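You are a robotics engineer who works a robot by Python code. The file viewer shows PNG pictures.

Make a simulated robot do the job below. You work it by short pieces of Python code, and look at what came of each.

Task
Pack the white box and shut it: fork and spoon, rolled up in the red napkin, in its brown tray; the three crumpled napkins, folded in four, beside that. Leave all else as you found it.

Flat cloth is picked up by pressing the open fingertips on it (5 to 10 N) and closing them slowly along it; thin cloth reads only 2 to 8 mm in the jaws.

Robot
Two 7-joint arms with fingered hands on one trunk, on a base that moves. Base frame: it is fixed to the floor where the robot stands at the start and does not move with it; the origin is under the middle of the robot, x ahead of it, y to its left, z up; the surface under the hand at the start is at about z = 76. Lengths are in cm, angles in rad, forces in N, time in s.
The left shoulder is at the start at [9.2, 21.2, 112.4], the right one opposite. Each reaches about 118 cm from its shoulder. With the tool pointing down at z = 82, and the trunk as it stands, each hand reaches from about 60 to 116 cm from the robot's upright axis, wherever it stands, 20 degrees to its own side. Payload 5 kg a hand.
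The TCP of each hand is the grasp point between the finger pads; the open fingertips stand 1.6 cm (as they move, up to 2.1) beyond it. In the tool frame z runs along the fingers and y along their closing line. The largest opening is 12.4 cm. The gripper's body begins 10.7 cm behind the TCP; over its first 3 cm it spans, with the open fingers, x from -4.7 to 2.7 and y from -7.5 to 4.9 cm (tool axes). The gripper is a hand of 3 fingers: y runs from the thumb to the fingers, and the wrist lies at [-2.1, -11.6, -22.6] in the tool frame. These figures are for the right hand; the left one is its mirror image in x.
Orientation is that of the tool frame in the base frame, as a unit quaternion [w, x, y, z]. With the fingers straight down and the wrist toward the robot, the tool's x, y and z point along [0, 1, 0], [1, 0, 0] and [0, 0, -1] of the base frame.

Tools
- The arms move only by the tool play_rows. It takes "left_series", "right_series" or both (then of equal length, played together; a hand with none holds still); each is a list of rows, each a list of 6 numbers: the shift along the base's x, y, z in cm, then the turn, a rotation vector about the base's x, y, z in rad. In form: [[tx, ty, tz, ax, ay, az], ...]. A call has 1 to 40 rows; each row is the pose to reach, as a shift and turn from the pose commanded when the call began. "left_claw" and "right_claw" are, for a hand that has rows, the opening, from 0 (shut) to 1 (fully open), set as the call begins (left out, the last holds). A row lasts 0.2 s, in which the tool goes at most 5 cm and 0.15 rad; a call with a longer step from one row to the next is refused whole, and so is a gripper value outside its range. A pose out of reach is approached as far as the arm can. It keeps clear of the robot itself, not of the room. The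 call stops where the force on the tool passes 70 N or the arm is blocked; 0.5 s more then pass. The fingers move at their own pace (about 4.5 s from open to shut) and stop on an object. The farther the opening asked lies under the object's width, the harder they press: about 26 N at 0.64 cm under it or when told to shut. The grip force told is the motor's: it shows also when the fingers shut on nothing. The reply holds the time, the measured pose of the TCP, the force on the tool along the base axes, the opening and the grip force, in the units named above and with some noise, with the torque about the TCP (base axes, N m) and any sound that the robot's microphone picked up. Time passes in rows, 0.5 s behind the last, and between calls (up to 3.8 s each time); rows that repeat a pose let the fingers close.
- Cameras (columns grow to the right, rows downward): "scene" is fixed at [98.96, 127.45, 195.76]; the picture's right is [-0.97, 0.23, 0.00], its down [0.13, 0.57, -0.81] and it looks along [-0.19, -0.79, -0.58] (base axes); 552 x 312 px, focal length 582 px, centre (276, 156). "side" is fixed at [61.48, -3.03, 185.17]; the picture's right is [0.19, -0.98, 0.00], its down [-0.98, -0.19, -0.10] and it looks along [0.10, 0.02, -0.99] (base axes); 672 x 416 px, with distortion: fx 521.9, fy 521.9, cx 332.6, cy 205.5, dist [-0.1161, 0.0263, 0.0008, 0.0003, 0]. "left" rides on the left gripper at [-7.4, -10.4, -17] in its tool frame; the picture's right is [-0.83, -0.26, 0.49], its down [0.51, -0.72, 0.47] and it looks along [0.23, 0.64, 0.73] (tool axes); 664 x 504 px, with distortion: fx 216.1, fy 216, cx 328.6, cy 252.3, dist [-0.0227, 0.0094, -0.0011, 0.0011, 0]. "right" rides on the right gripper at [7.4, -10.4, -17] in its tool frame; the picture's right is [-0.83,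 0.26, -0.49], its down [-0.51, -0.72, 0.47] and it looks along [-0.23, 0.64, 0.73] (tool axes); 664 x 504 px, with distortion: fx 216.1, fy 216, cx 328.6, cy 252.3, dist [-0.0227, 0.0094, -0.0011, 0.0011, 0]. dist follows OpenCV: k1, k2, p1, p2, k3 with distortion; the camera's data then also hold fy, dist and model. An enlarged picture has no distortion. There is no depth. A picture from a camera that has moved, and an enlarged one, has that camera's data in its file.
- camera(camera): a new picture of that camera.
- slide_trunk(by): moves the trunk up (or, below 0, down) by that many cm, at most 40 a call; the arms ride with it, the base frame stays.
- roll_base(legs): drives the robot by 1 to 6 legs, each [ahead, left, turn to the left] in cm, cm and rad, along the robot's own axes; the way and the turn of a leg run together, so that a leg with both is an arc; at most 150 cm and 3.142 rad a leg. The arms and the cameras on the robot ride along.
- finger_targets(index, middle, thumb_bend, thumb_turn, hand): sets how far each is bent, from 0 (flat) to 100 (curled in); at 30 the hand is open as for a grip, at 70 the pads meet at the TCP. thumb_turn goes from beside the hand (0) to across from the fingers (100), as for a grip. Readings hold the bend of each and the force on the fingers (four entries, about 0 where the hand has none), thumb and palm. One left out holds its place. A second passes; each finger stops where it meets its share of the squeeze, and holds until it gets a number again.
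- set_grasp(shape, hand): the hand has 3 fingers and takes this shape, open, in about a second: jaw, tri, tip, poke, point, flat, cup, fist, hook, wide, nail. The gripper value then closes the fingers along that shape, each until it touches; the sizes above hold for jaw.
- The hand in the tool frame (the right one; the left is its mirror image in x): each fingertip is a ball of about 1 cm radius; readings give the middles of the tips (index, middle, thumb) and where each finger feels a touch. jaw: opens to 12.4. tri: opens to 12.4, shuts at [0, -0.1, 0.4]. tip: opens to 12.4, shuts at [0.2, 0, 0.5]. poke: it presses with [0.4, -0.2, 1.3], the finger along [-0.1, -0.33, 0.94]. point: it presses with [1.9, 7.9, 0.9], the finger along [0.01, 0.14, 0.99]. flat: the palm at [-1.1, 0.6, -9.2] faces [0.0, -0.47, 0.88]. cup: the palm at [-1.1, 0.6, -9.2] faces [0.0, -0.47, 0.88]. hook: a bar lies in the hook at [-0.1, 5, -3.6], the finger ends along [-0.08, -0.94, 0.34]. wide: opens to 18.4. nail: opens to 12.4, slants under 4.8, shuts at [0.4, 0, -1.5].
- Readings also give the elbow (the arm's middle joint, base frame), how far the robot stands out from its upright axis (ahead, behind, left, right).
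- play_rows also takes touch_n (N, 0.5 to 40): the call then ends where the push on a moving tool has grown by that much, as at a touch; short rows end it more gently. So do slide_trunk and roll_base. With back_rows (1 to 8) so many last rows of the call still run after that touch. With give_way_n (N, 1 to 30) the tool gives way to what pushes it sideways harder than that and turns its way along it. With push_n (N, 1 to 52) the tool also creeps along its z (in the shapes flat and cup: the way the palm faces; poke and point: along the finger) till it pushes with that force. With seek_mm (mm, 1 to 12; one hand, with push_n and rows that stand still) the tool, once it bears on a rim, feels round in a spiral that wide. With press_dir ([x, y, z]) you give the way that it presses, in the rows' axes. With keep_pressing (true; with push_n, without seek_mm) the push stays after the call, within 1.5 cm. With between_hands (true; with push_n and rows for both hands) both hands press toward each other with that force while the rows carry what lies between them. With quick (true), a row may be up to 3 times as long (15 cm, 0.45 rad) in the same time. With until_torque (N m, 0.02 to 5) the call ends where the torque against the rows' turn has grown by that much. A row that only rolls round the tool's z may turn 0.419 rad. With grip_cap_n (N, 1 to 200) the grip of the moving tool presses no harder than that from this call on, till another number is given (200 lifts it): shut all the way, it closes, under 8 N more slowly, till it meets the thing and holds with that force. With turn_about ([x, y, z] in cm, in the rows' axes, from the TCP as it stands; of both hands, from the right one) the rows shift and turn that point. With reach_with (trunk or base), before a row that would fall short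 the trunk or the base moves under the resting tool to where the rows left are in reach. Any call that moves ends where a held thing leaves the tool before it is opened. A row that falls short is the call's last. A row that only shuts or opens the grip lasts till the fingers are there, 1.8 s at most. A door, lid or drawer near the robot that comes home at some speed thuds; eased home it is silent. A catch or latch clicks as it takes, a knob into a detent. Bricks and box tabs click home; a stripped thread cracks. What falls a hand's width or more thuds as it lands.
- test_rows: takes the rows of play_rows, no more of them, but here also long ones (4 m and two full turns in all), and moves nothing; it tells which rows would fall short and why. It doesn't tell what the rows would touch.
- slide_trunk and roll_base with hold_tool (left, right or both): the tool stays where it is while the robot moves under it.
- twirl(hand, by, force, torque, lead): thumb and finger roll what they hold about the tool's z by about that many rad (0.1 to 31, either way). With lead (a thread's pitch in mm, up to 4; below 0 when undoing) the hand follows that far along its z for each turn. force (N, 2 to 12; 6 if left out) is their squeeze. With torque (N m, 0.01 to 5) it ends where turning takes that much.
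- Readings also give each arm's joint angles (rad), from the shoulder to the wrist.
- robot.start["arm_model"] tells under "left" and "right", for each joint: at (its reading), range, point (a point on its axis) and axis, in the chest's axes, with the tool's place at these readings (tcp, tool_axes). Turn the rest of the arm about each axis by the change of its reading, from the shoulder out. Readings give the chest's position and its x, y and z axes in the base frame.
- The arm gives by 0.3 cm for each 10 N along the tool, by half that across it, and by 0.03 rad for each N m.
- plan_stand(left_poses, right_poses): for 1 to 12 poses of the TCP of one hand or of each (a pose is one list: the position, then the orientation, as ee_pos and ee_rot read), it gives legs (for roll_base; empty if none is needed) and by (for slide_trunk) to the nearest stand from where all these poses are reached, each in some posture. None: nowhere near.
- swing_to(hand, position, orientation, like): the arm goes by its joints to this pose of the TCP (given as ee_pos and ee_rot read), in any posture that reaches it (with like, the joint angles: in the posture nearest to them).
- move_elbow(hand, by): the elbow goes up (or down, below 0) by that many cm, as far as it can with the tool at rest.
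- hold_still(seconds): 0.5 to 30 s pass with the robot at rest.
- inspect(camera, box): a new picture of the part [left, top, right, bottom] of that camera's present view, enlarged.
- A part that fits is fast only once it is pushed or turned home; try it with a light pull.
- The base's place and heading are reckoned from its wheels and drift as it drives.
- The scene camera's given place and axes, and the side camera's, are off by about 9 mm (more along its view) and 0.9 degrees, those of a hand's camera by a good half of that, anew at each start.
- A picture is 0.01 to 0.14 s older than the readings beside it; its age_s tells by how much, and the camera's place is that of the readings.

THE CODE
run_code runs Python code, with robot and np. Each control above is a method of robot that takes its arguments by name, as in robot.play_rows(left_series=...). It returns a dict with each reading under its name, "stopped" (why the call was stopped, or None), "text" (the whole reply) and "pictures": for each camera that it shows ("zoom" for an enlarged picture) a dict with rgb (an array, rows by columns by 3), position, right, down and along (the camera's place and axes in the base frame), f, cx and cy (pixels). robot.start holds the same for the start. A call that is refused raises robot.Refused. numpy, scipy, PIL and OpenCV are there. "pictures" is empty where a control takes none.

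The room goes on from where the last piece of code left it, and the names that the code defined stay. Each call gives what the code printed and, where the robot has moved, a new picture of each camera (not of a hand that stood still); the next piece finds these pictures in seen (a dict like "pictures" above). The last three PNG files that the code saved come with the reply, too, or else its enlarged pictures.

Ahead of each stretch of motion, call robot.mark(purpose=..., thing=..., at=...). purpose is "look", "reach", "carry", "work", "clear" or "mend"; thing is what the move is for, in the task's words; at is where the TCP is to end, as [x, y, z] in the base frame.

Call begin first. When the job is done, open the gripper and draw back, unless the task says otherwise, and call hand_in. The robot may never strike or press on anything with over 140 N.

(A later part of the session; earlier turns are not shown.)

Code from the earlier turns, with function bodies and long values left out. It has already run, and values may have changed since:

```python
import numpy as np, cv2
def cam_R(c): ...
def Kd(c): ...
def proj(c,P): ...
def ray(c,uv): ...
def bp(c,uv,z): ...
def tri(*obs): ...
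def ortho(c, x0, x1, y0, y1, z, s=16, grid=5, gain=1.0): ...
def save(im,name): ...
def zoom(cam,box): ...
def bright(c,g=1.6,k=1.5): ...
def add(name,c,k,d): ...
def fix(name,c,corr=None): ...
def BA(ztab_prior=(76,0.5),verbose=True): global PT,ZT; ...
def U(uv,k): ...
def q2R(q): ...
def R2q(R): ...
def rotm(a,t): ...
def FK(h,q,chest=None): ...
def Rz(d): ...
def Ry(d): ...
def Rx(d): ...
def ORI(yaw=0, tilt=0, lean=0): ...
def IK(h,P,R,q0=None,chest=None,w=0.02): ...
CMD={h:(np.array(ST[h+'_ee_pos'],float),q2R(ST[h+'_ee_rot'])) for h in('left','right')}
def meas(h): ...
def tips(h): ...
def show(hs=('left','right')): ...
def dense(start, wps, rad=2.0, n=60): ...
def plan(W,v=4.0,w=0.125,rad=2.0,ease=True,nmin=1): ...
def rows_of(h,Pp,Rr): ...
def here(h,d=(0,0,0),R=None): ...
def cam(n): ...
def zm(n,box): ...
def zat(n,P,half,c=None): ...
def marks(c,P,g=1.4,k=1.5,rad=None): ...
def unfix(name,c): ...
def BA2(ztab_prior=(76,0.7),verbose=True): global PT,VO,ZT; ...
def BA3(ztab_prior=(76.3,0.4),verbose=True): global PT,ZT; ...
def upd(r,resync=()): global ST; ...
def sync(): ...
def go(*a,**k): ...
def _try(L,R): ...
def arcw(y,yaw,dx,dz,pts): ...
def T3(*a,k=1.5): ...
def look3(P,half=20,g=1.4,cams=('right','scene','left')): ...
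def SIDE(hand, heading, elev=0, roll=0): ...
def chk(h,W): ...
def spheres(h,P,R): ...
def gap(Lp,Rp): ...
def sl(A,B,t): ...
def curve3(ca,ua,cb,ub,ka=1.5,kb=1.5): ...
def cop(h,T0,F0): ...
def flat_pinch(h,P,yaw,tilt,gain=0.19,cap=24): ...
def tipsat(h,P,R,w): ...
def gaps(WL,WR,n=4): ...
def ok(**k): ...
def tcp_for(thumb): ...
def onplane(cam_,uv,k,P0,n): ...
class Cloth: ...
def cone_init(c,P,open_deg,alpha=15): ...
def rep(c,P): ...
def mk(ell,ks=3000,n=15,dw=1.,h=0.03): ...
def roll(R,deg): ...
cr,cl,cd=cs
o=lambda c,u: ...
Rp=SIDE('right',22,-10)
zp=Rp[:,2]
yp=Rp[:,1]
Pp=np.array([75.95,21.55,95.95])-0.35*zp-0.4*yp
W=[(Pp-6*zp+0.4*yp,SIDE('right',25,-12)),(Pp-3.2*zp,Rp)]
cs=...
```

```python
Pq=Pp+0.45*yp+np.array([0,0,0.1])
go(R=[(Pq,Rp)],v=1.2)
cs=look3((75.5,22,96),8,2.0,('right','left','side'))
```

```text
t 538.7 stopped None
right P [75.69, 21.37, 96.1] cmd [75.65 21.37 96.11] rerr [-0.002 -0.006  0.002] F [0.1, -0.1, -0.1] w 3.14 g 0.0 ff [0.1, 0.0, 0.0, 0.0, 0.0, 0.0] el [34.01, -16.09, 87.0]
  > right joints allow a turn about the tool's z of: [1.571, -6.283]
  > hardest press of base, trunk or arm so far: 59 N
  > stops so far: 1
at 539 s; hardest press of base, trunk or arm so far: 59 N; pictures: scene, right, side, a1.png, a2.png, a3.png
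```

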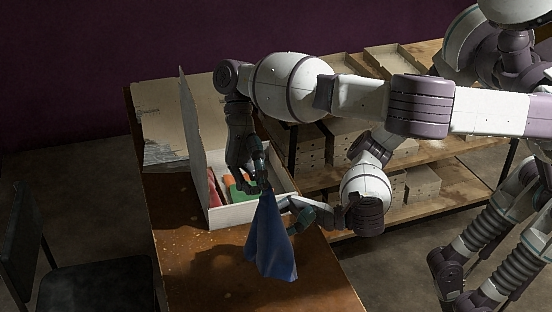

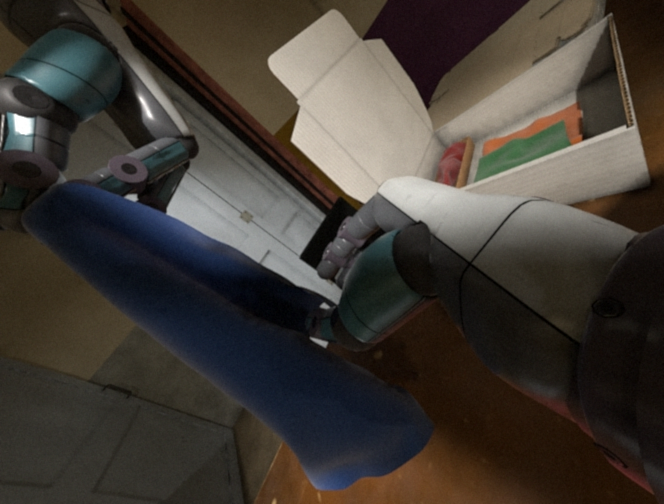

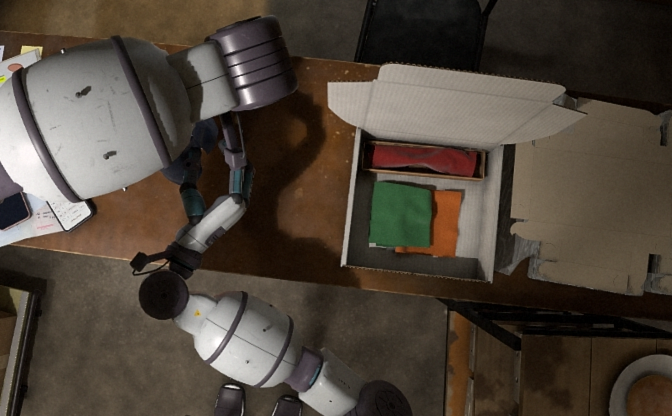

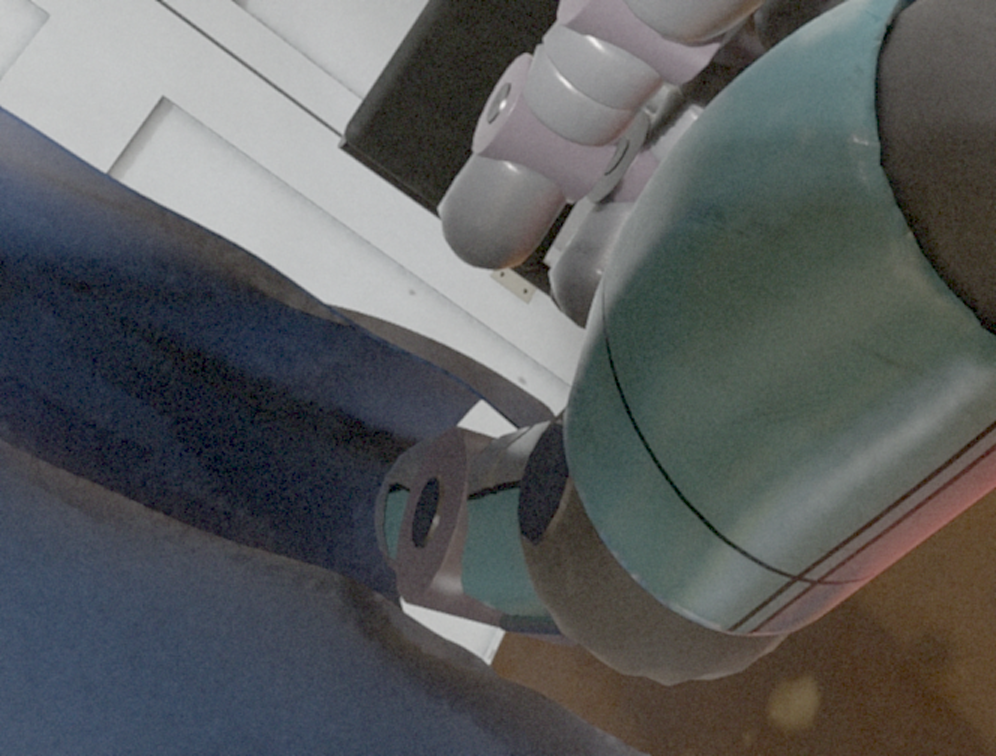

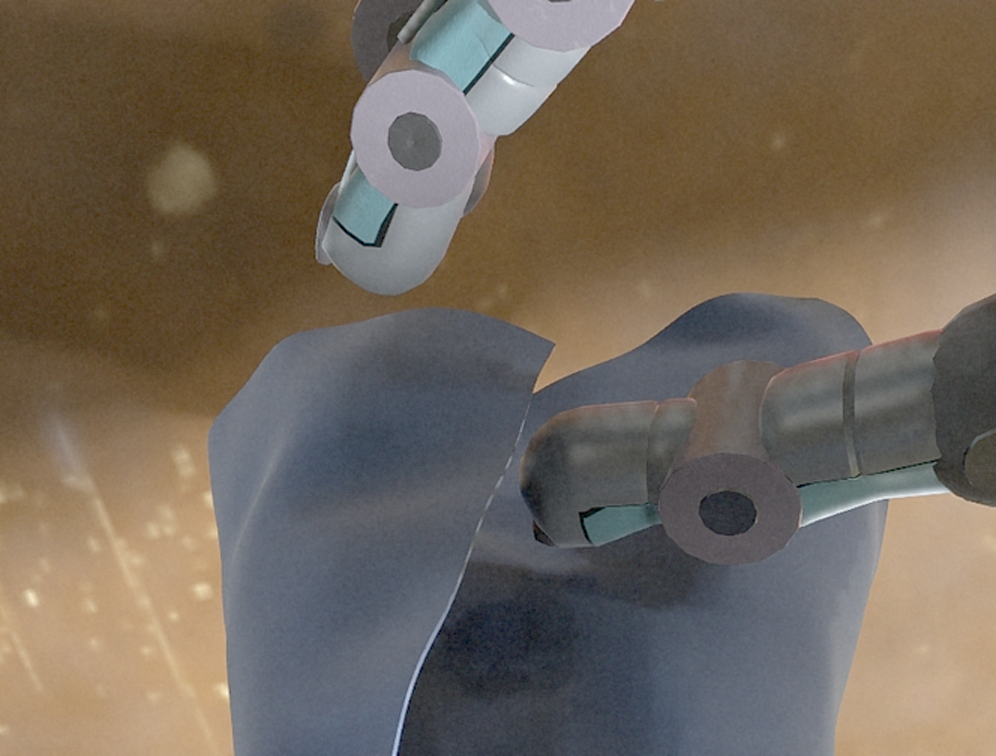

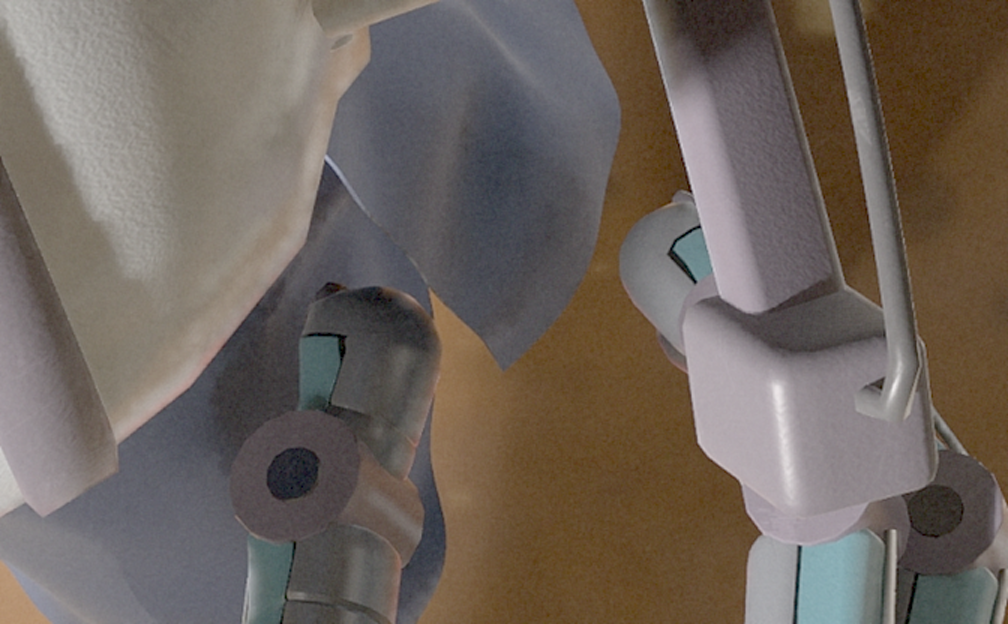

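```python
cs=look3((75.5,22,96),8,2.0,('right','left','side'))
cr,cl,cd=cs
print(tips('right'))
print('corner',tri(o(cl,(555,343)),o(cd,(507,371))))
print('thumb',tri(o(cl,(590,475)),o(cd,(373,350))))
print('index',tri(o(cl,(388,235)),o(cd,(680,262))))
save(marks(cd,tips('right'),2.0,1.5,1.0),'a3.png');save(marks(cl,tips('right'),2.0,1.5,1.0),'a2.png')
```

```text
[[77.21301202 19.20762077 96.87139512]
 [76.8395361  19.00101449 94.39762683]
 [74.98572016 24.01950046 96.02902656]]
corner (array([75.26, 23.09, 91.55]), [array([-4.1,  1.9]), array([0.2, 4.6])])
thumb (array([74.74, 24.66, 93.99]), [array([-6.6,  2.8]), array([0. , 7.3])])
index (array([77.96, 20.87, 90.73]), [array([-0.3, -0.3]), array([-0.4,  0.1])])
at 539 s; hardest press of base, trunk or arm so far: 59 N; pictures: a1.png, a3.png, a2.png
```

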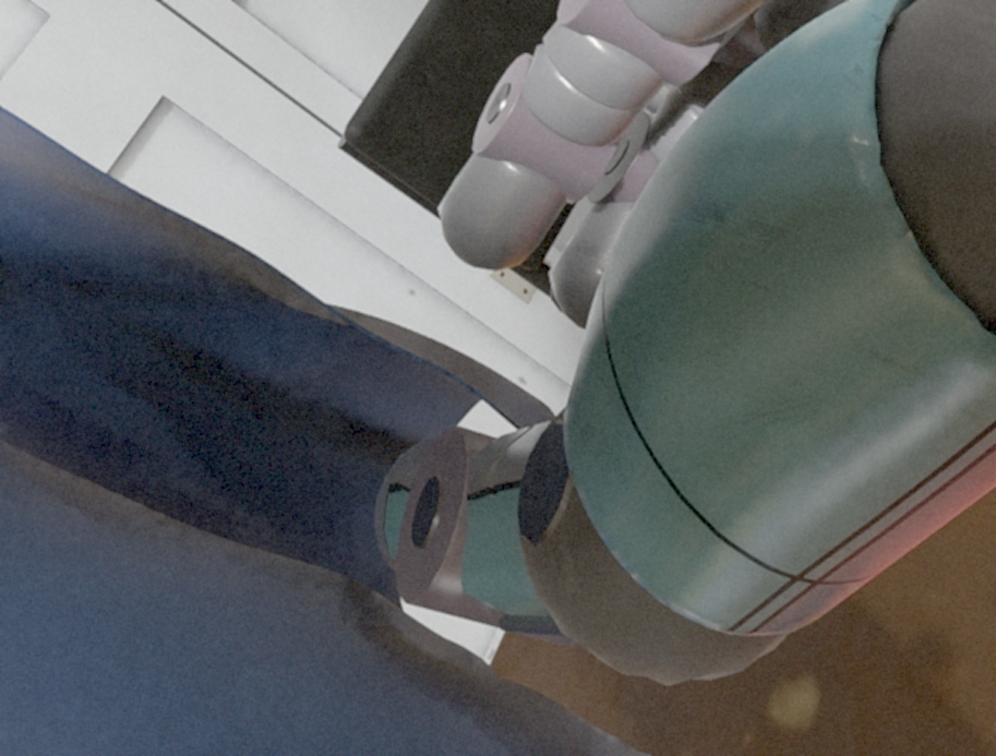

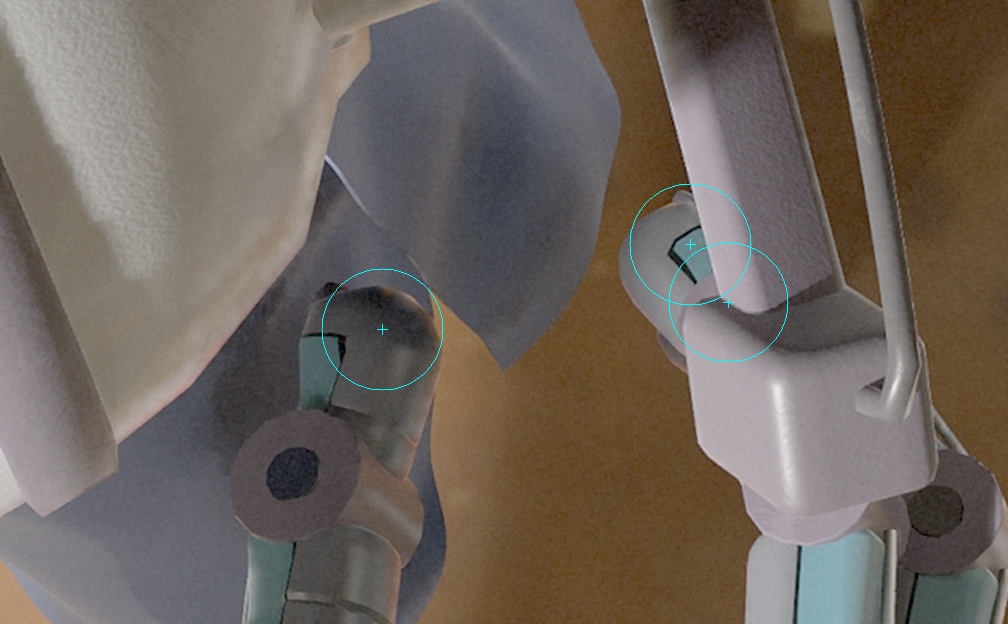

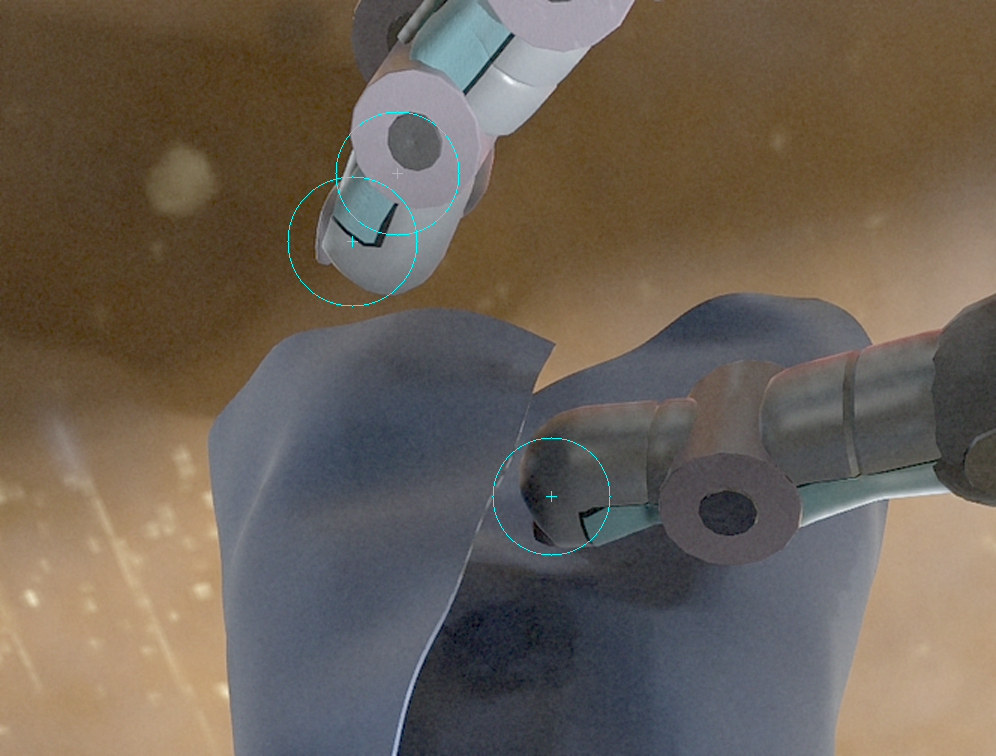

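```python
go(R=[here('right',(1.3,0.1,0))],v=0.8)
cs=look3((76.5,22,96),8,2.0,('right','left','side'))
```

```text
t 539.8 stopped None
right P [76.91, 21.46, 96.16] cmd [76.95 21.47 96.11] rerr [ 0. -0.  0.] F [0.3, -0.2, -0.1] w 3.14 g 0.0 ff [0.1, 0.0, 0.1, 0.0, 0.0, 0.0] el [34.4, -15.78, 87.31]
  > right joints allow a turn about the tool's z of: [1.571, -6.283]
  > hardest press of base, trunk or arm so far: 59 N
  > stops so far: 1
at 540 s; hardest press of base, trunk or arm so far: 59 N; pictures: scene, right, side, a1.png, a2.png, a3.png
```

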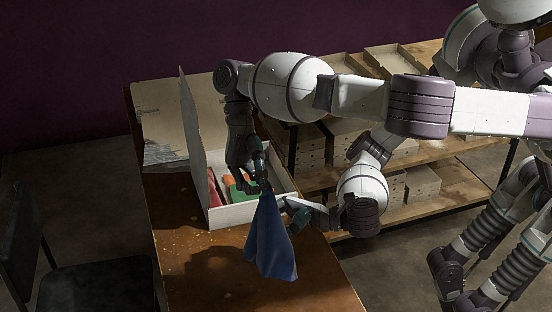

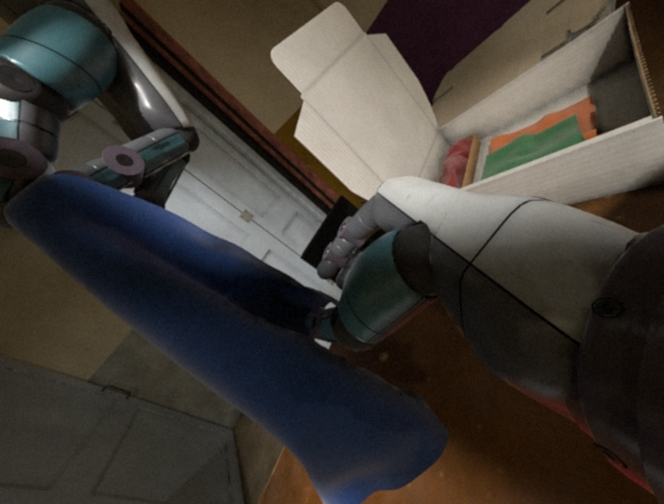

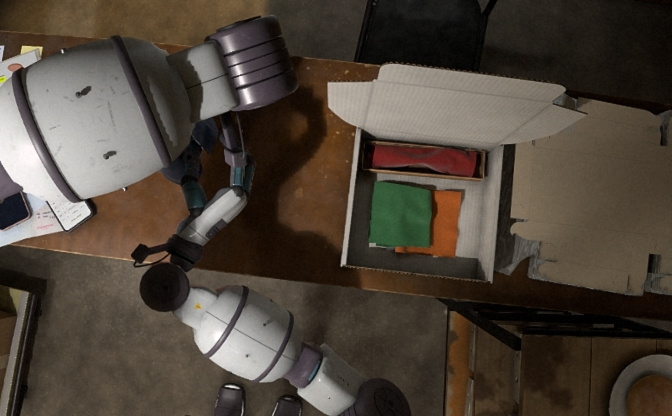

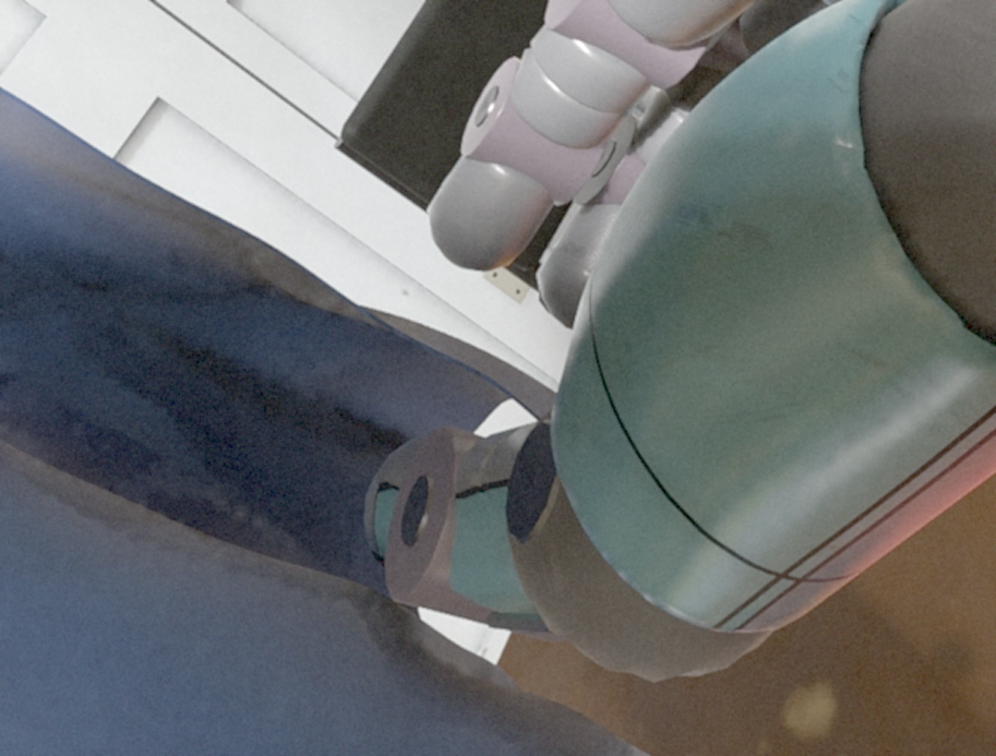

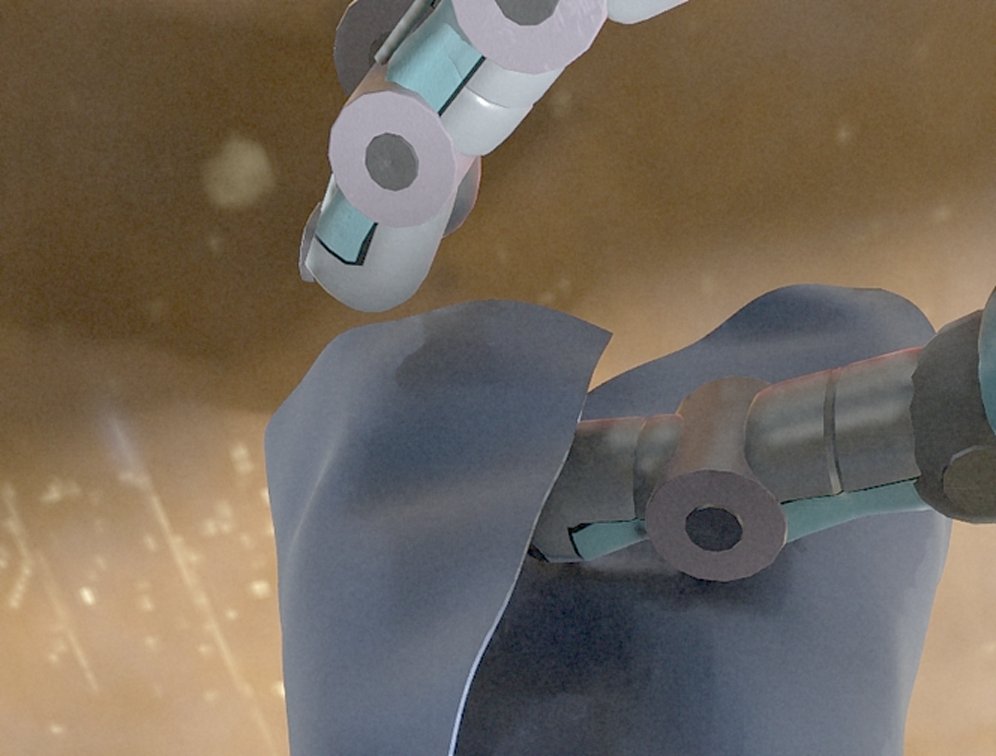

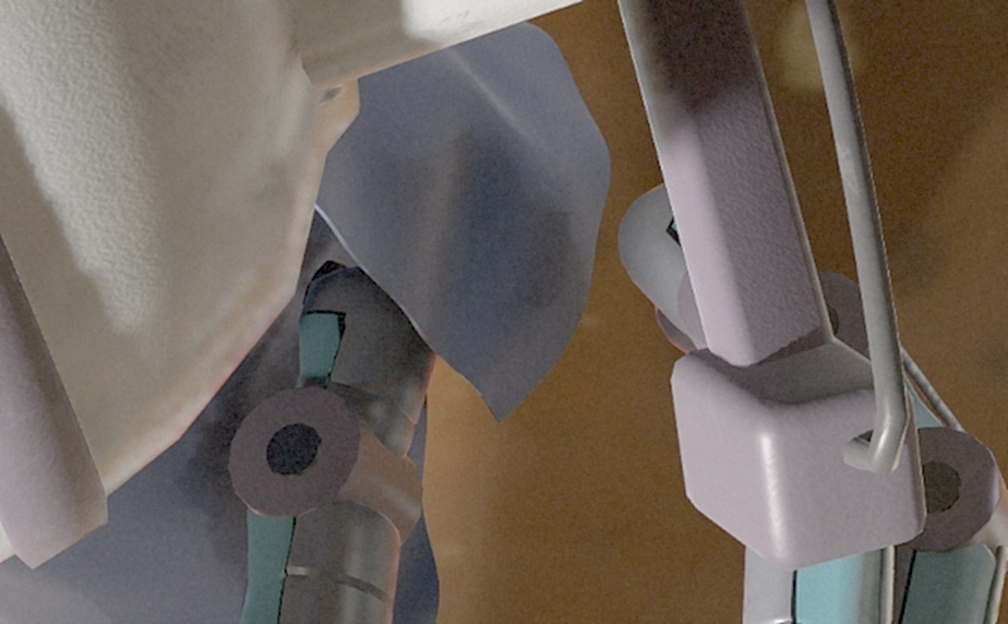

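```python
go(R=[here('right')],rc=0,nmin=1,hold=3,grip_cap_n=22)
cs=look3((76.5,22,96),8,2.0,('right','left','side'))
```

```text
t 543.1 stopped None
right P [77.02, 21.47, 96.04] cmd [76.95 21.47 96.11] rerr [ 0. -0.  0.] F [0.2, -0.1, 0.1] w 0.0 g 22.2 ff [0.1, 0.0, 0.0, 0.1, 0.0, 0.0] el [34.41, -15.7, 87.29]
  > right joints allow a turn about the tool's z of: [1.571, -6.283]
  > hardest press of base, trunk or arm so far: 59 N
  > stops so far: 1
at 544 s; hardest press of base, trunk or arm so far: 59 N; pictures: scene, right, side, a1.png, a2.png, a3.png
```

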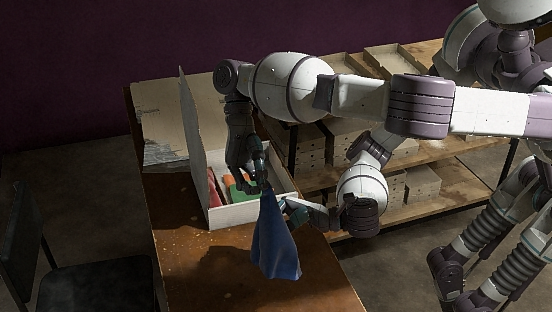

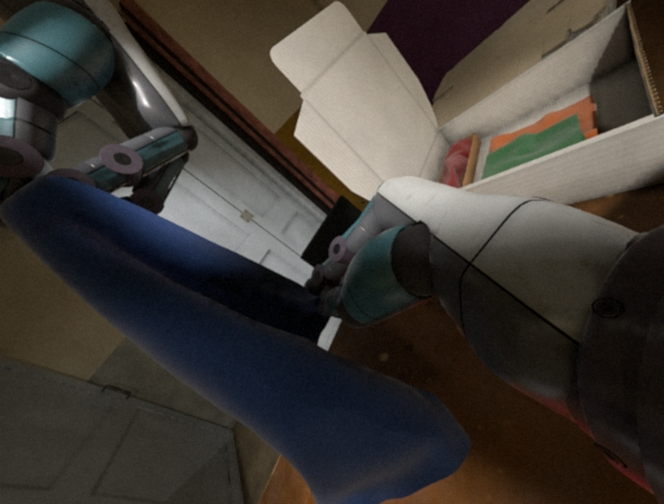

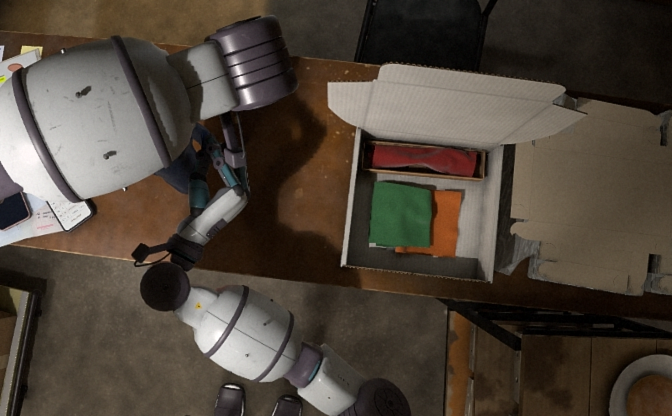

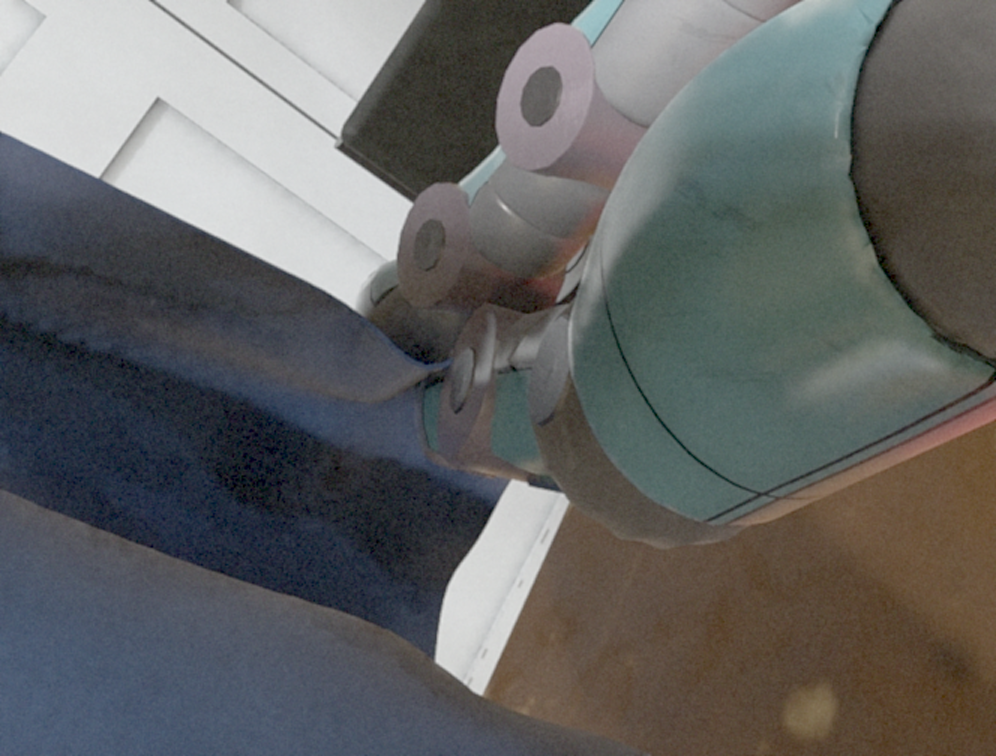

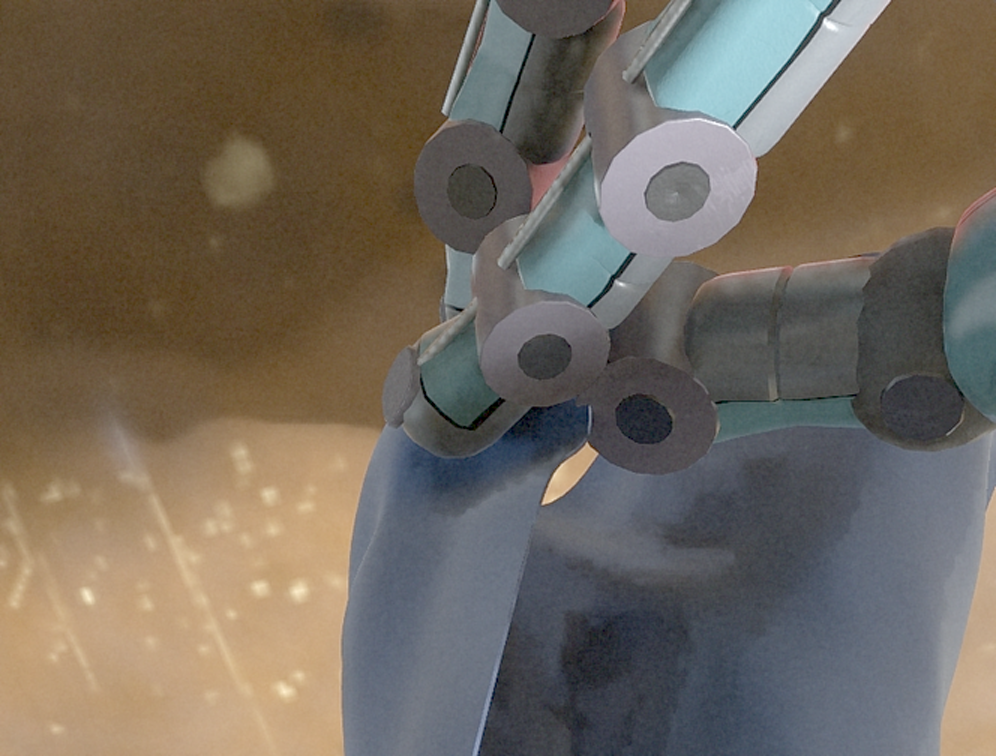

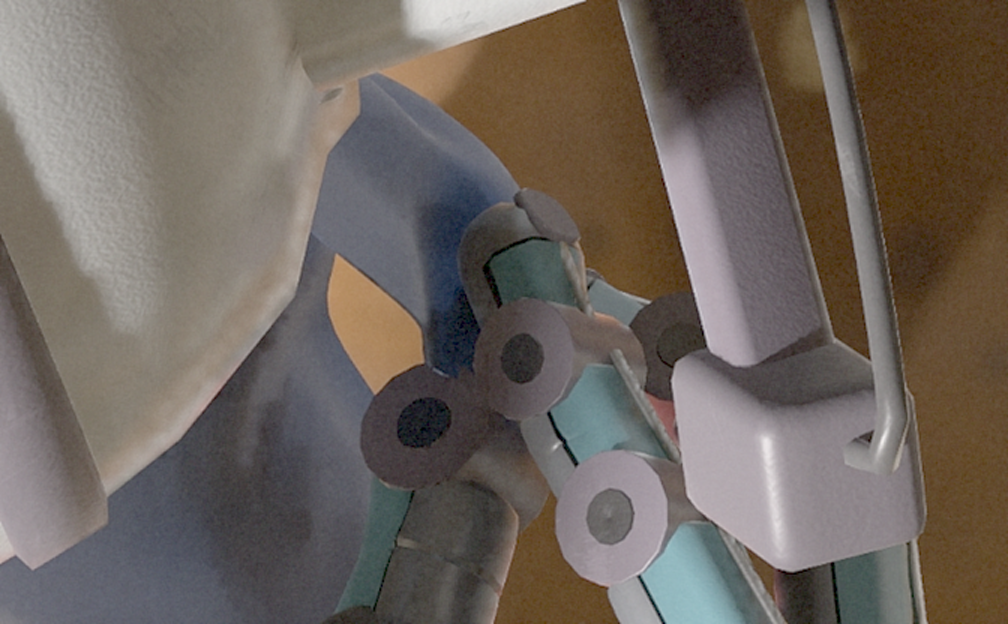

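```python
sync()
PL0,RL0=CMD['left'];PR0,RR0=CMD['right']
PL1=np.array([66,35.6,104.5]);PR1=np.array([66,15,104.5]);RL1=ORI(-10,15);RR1=ORI(14,15)
d0=PL0-PR0;n0=np.linalg.norm(d0);d1=PL1-PR1;n1=np.linalg.norm(d1)
WL=[];WR=[]
for t in np.linspace(0,1,9)[1:]:
    u=d0/n0*(1-t)+d1/n1*t;u/=np.linalg.norm(u);n=n0*(1-t)+n1*t
    m=(PL0+PR0)/2*(1-t)+(PL1+PR1)/2*t+np.array([0,0,1.5*np.sin(np.pi*t)])
    WL.append((m+u*n/2,sl(RL0,RL1,min(1,t*1.15))));WR.append((m-u*n/2,sl(RR0,RR1,t)))
print(gaps(WL,WR,2))
chk('right',WR)
ok(L=WL,R=WR)
```

```text
[(12.2, 19.0), (12.8, 19.2), (13.2, 19.2), (13.8, 19.4), (14.1, 19.4), (14.5, 19.6), (13.5, 19.6), (12.2, 19.8), (10.8, 19.8), (9.7, 20.0), (8.7, 20.0), (8.0, 20.2), (7.5, 20.2), (7.3, 20.4), (7.1, 20.5), (6.9, 20.6)]
right [75.6 20.4 96.9] [ 1.07  0.3  -1.12  1.92 -0.66 -1.49  2.52] 0.0 [[35.0, -20.0, 89.0], [50.0, 20.0, 100.0]]
right [74.2 19.2 98. ] [ 1.13  0.39 -1.15  2.03 -0.52 -1.47  2.33] 0.0 [[37.0, -25.0, 92.0], [49.0, 16.0, 103.0]]
right [72.8 18.  99.2] [ 1.2   0.48 -1.17  2.11 -0.36 -1.46  2.14] 0.0 [[38.0, -28.0, 95.0], [49.0, 13.0, 106.0]]
right [ 71.4  16.9 100.5] [ 1.29  0.55 -1.18  2.18 -0.18 -1.45  1.95] 0.0 [[39.0, -31.0, 99.0], [49.0, 10.0, 110.0]]
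right [ 70.1  16.  101.8] [ 1.38  0.6  -1.2   2.22  0.01 -1.45  1.76] 0.0 [[41.0, -34.0, 102.0], [49.0, 9.0, 113.0]]
right [ 68.7  15.4 102.9] [ 1.48  0.63 -1.21  2.24  0.2  -1.46  1.57] 0.0 [[42.0, -35.0, 106.0], [49.0, 8.0, 117.0]]
right [ 67.4  15.1 103.8] [ 1.57  0.63 -1.23  2.25  0.38 -1.49  1.39] 0.0 [[44.0, -35.0, 110.0], [50.0, 8.0, 120.0]]
right [ 66.   15.  104.5] [ 1.66  0.61 -1.26  2.23  0.53 -1.53  1.21] 0.0 [[46.0, -34.0, 113.0], [50.0, 9.0, 123.0]]
16 rows: every row is in reach
at 544 s; hardest press of base, trunk or arm so far: 59 N; pictures: scene, side
```

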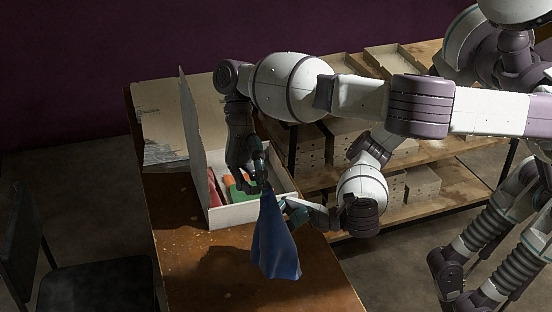

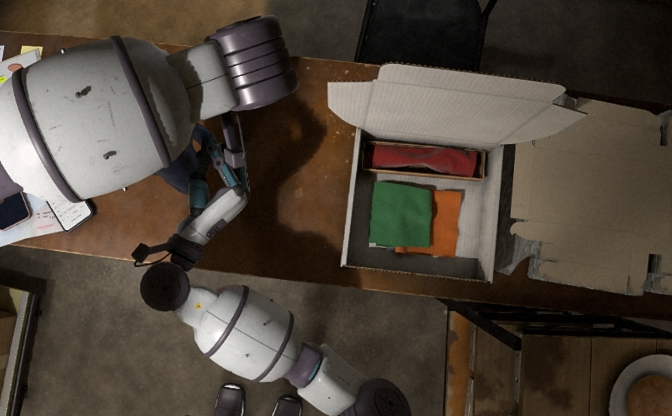

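```python
robot.mark(purpose='work',thing='blue napkin, spread for folding',at=[66,15,104.5])
go(L=WL,R=WR,w=0.1,hold=2)
cs=look3((66,25,94),22,1.7,('right','scene','left'))
```

```text
t 548.8 stopped None
left P [65.91, 35.54, 104.47] cmd [ 66.   35.6 104.5] rerr [-0.003  0.007 -0.   ] F [0.3, 0.0, 0.0] w 0.0 g 21.9 ff [0.1, 0.1, 0.1, 0.0, 0.0, 0.1] el [25.09, 77.22, 127.77]
right P [66.0, 15.03, 104.51] cmd [ 66.   15.  104.5] rerr [ 0.004 -0.002  0.001] F [0.0, -0.2, -0.2] w 0.0 g 21.8 ff [0.0, 0.1, 0.1, 0.0, 0.0, 0.1] el [45.61, -33.88, 112.12]
  > left joints allow a turn about the tool's z of: [4.014, -1.92]
  > right joints allow a turn about the tool's z of: [1.571, -4.189]
  > hardest press of base, trunk or arm so far: 59 N
  > stops so far: 1
at 550 s; hardest press of base, trunk or arm so far: 59 N; pictures: scene, right, left, side, a1.png, a2.png, a3.png
```

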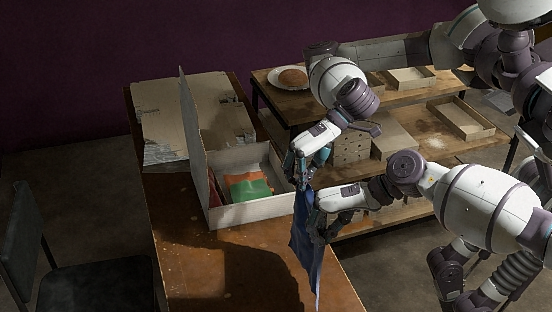

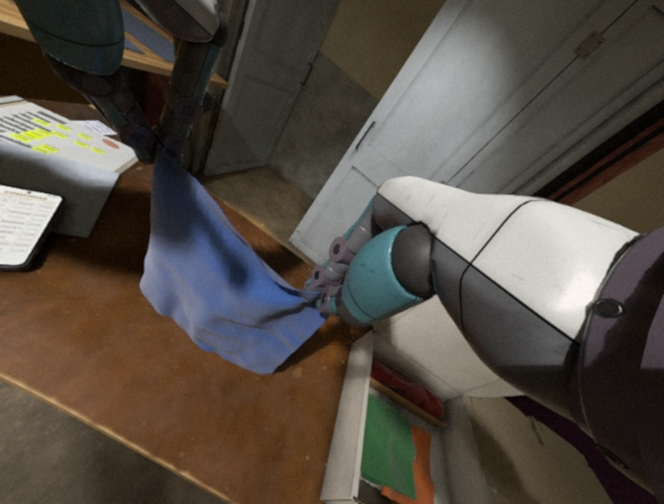

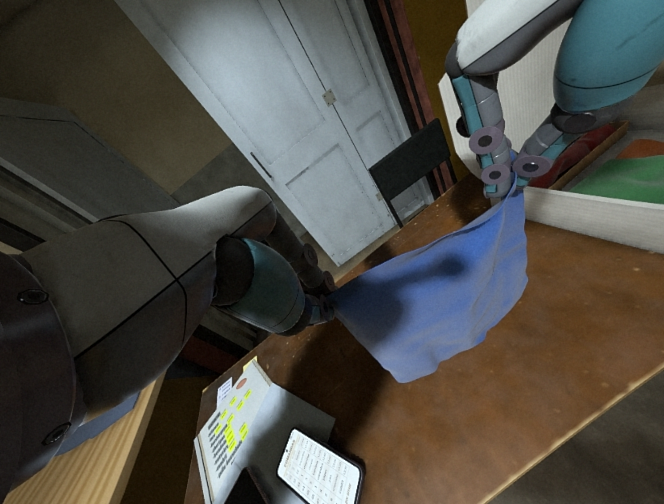

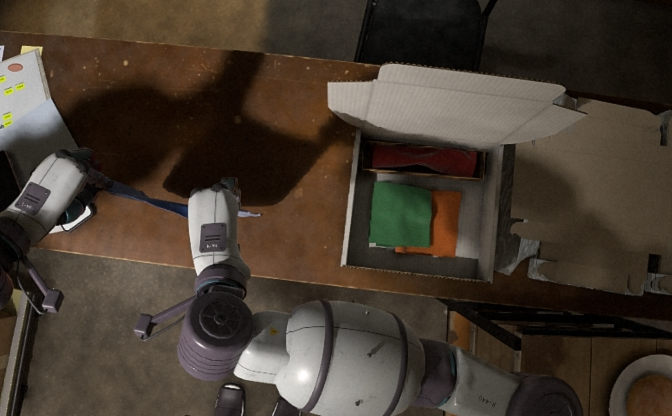

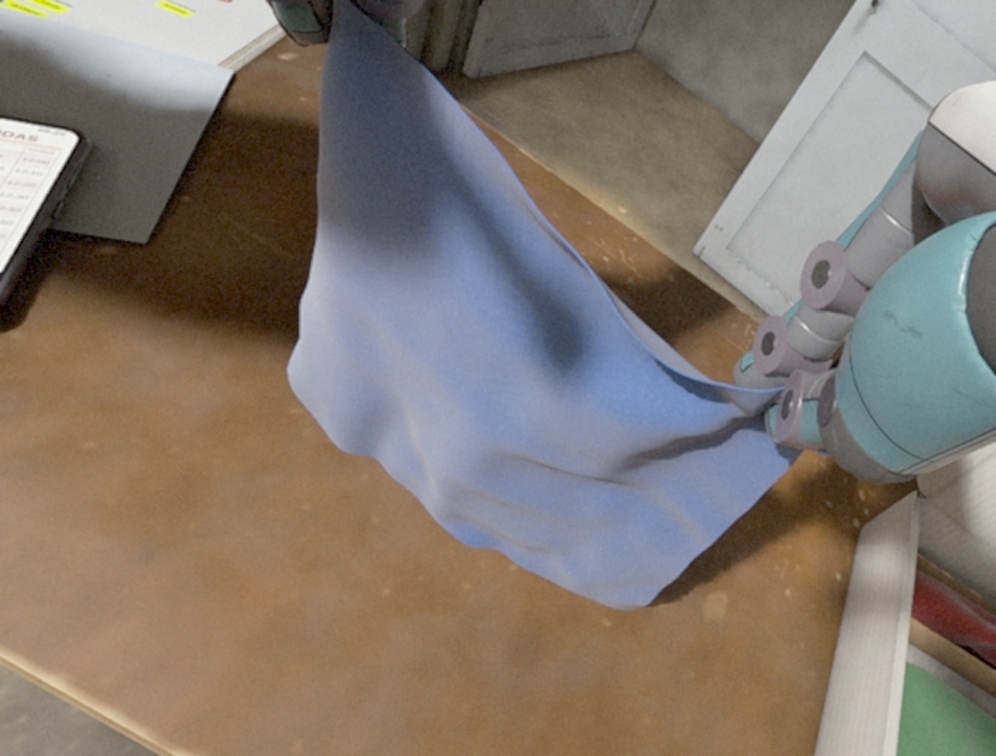

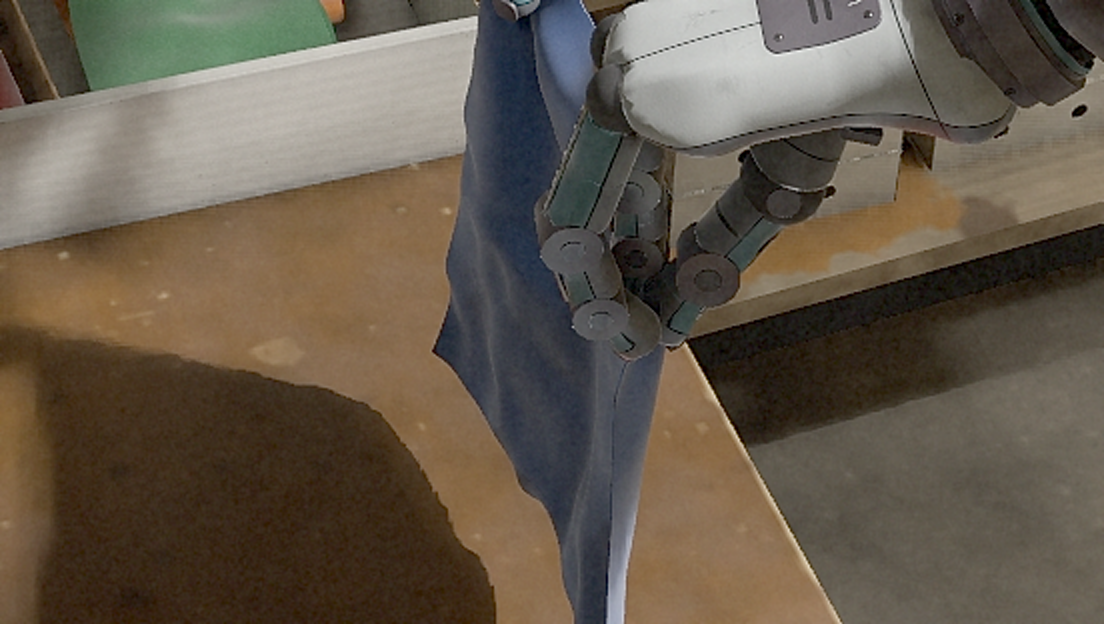

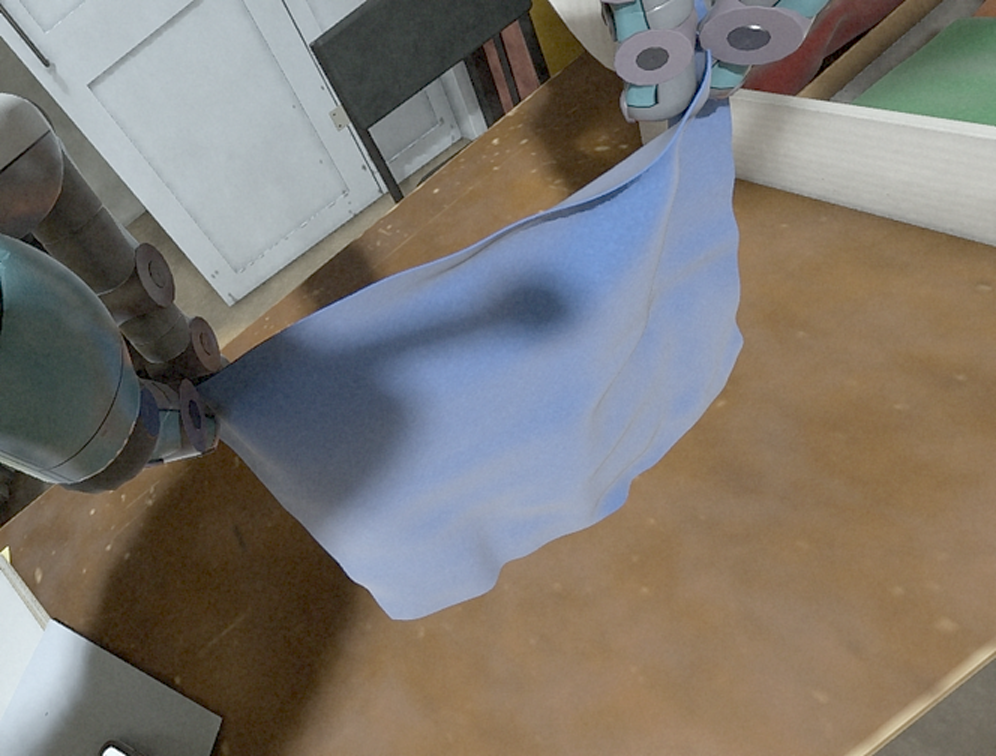

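```python
cs=look3((66,25,92),20,1.7,('right','scene','left'))
cA=zat('left',(66,15,103.5),6);cB=zat('right',(66,35.6,103.5),6)
save(np.hstack([bright(cA,2.0,1),bright(cB,2.2,1)]),'a2.png')
```

```text
at 550 s; hardest press of base, trunk or arm so far: 59 N; pictures: a1.png, a3.png, a2.png
```

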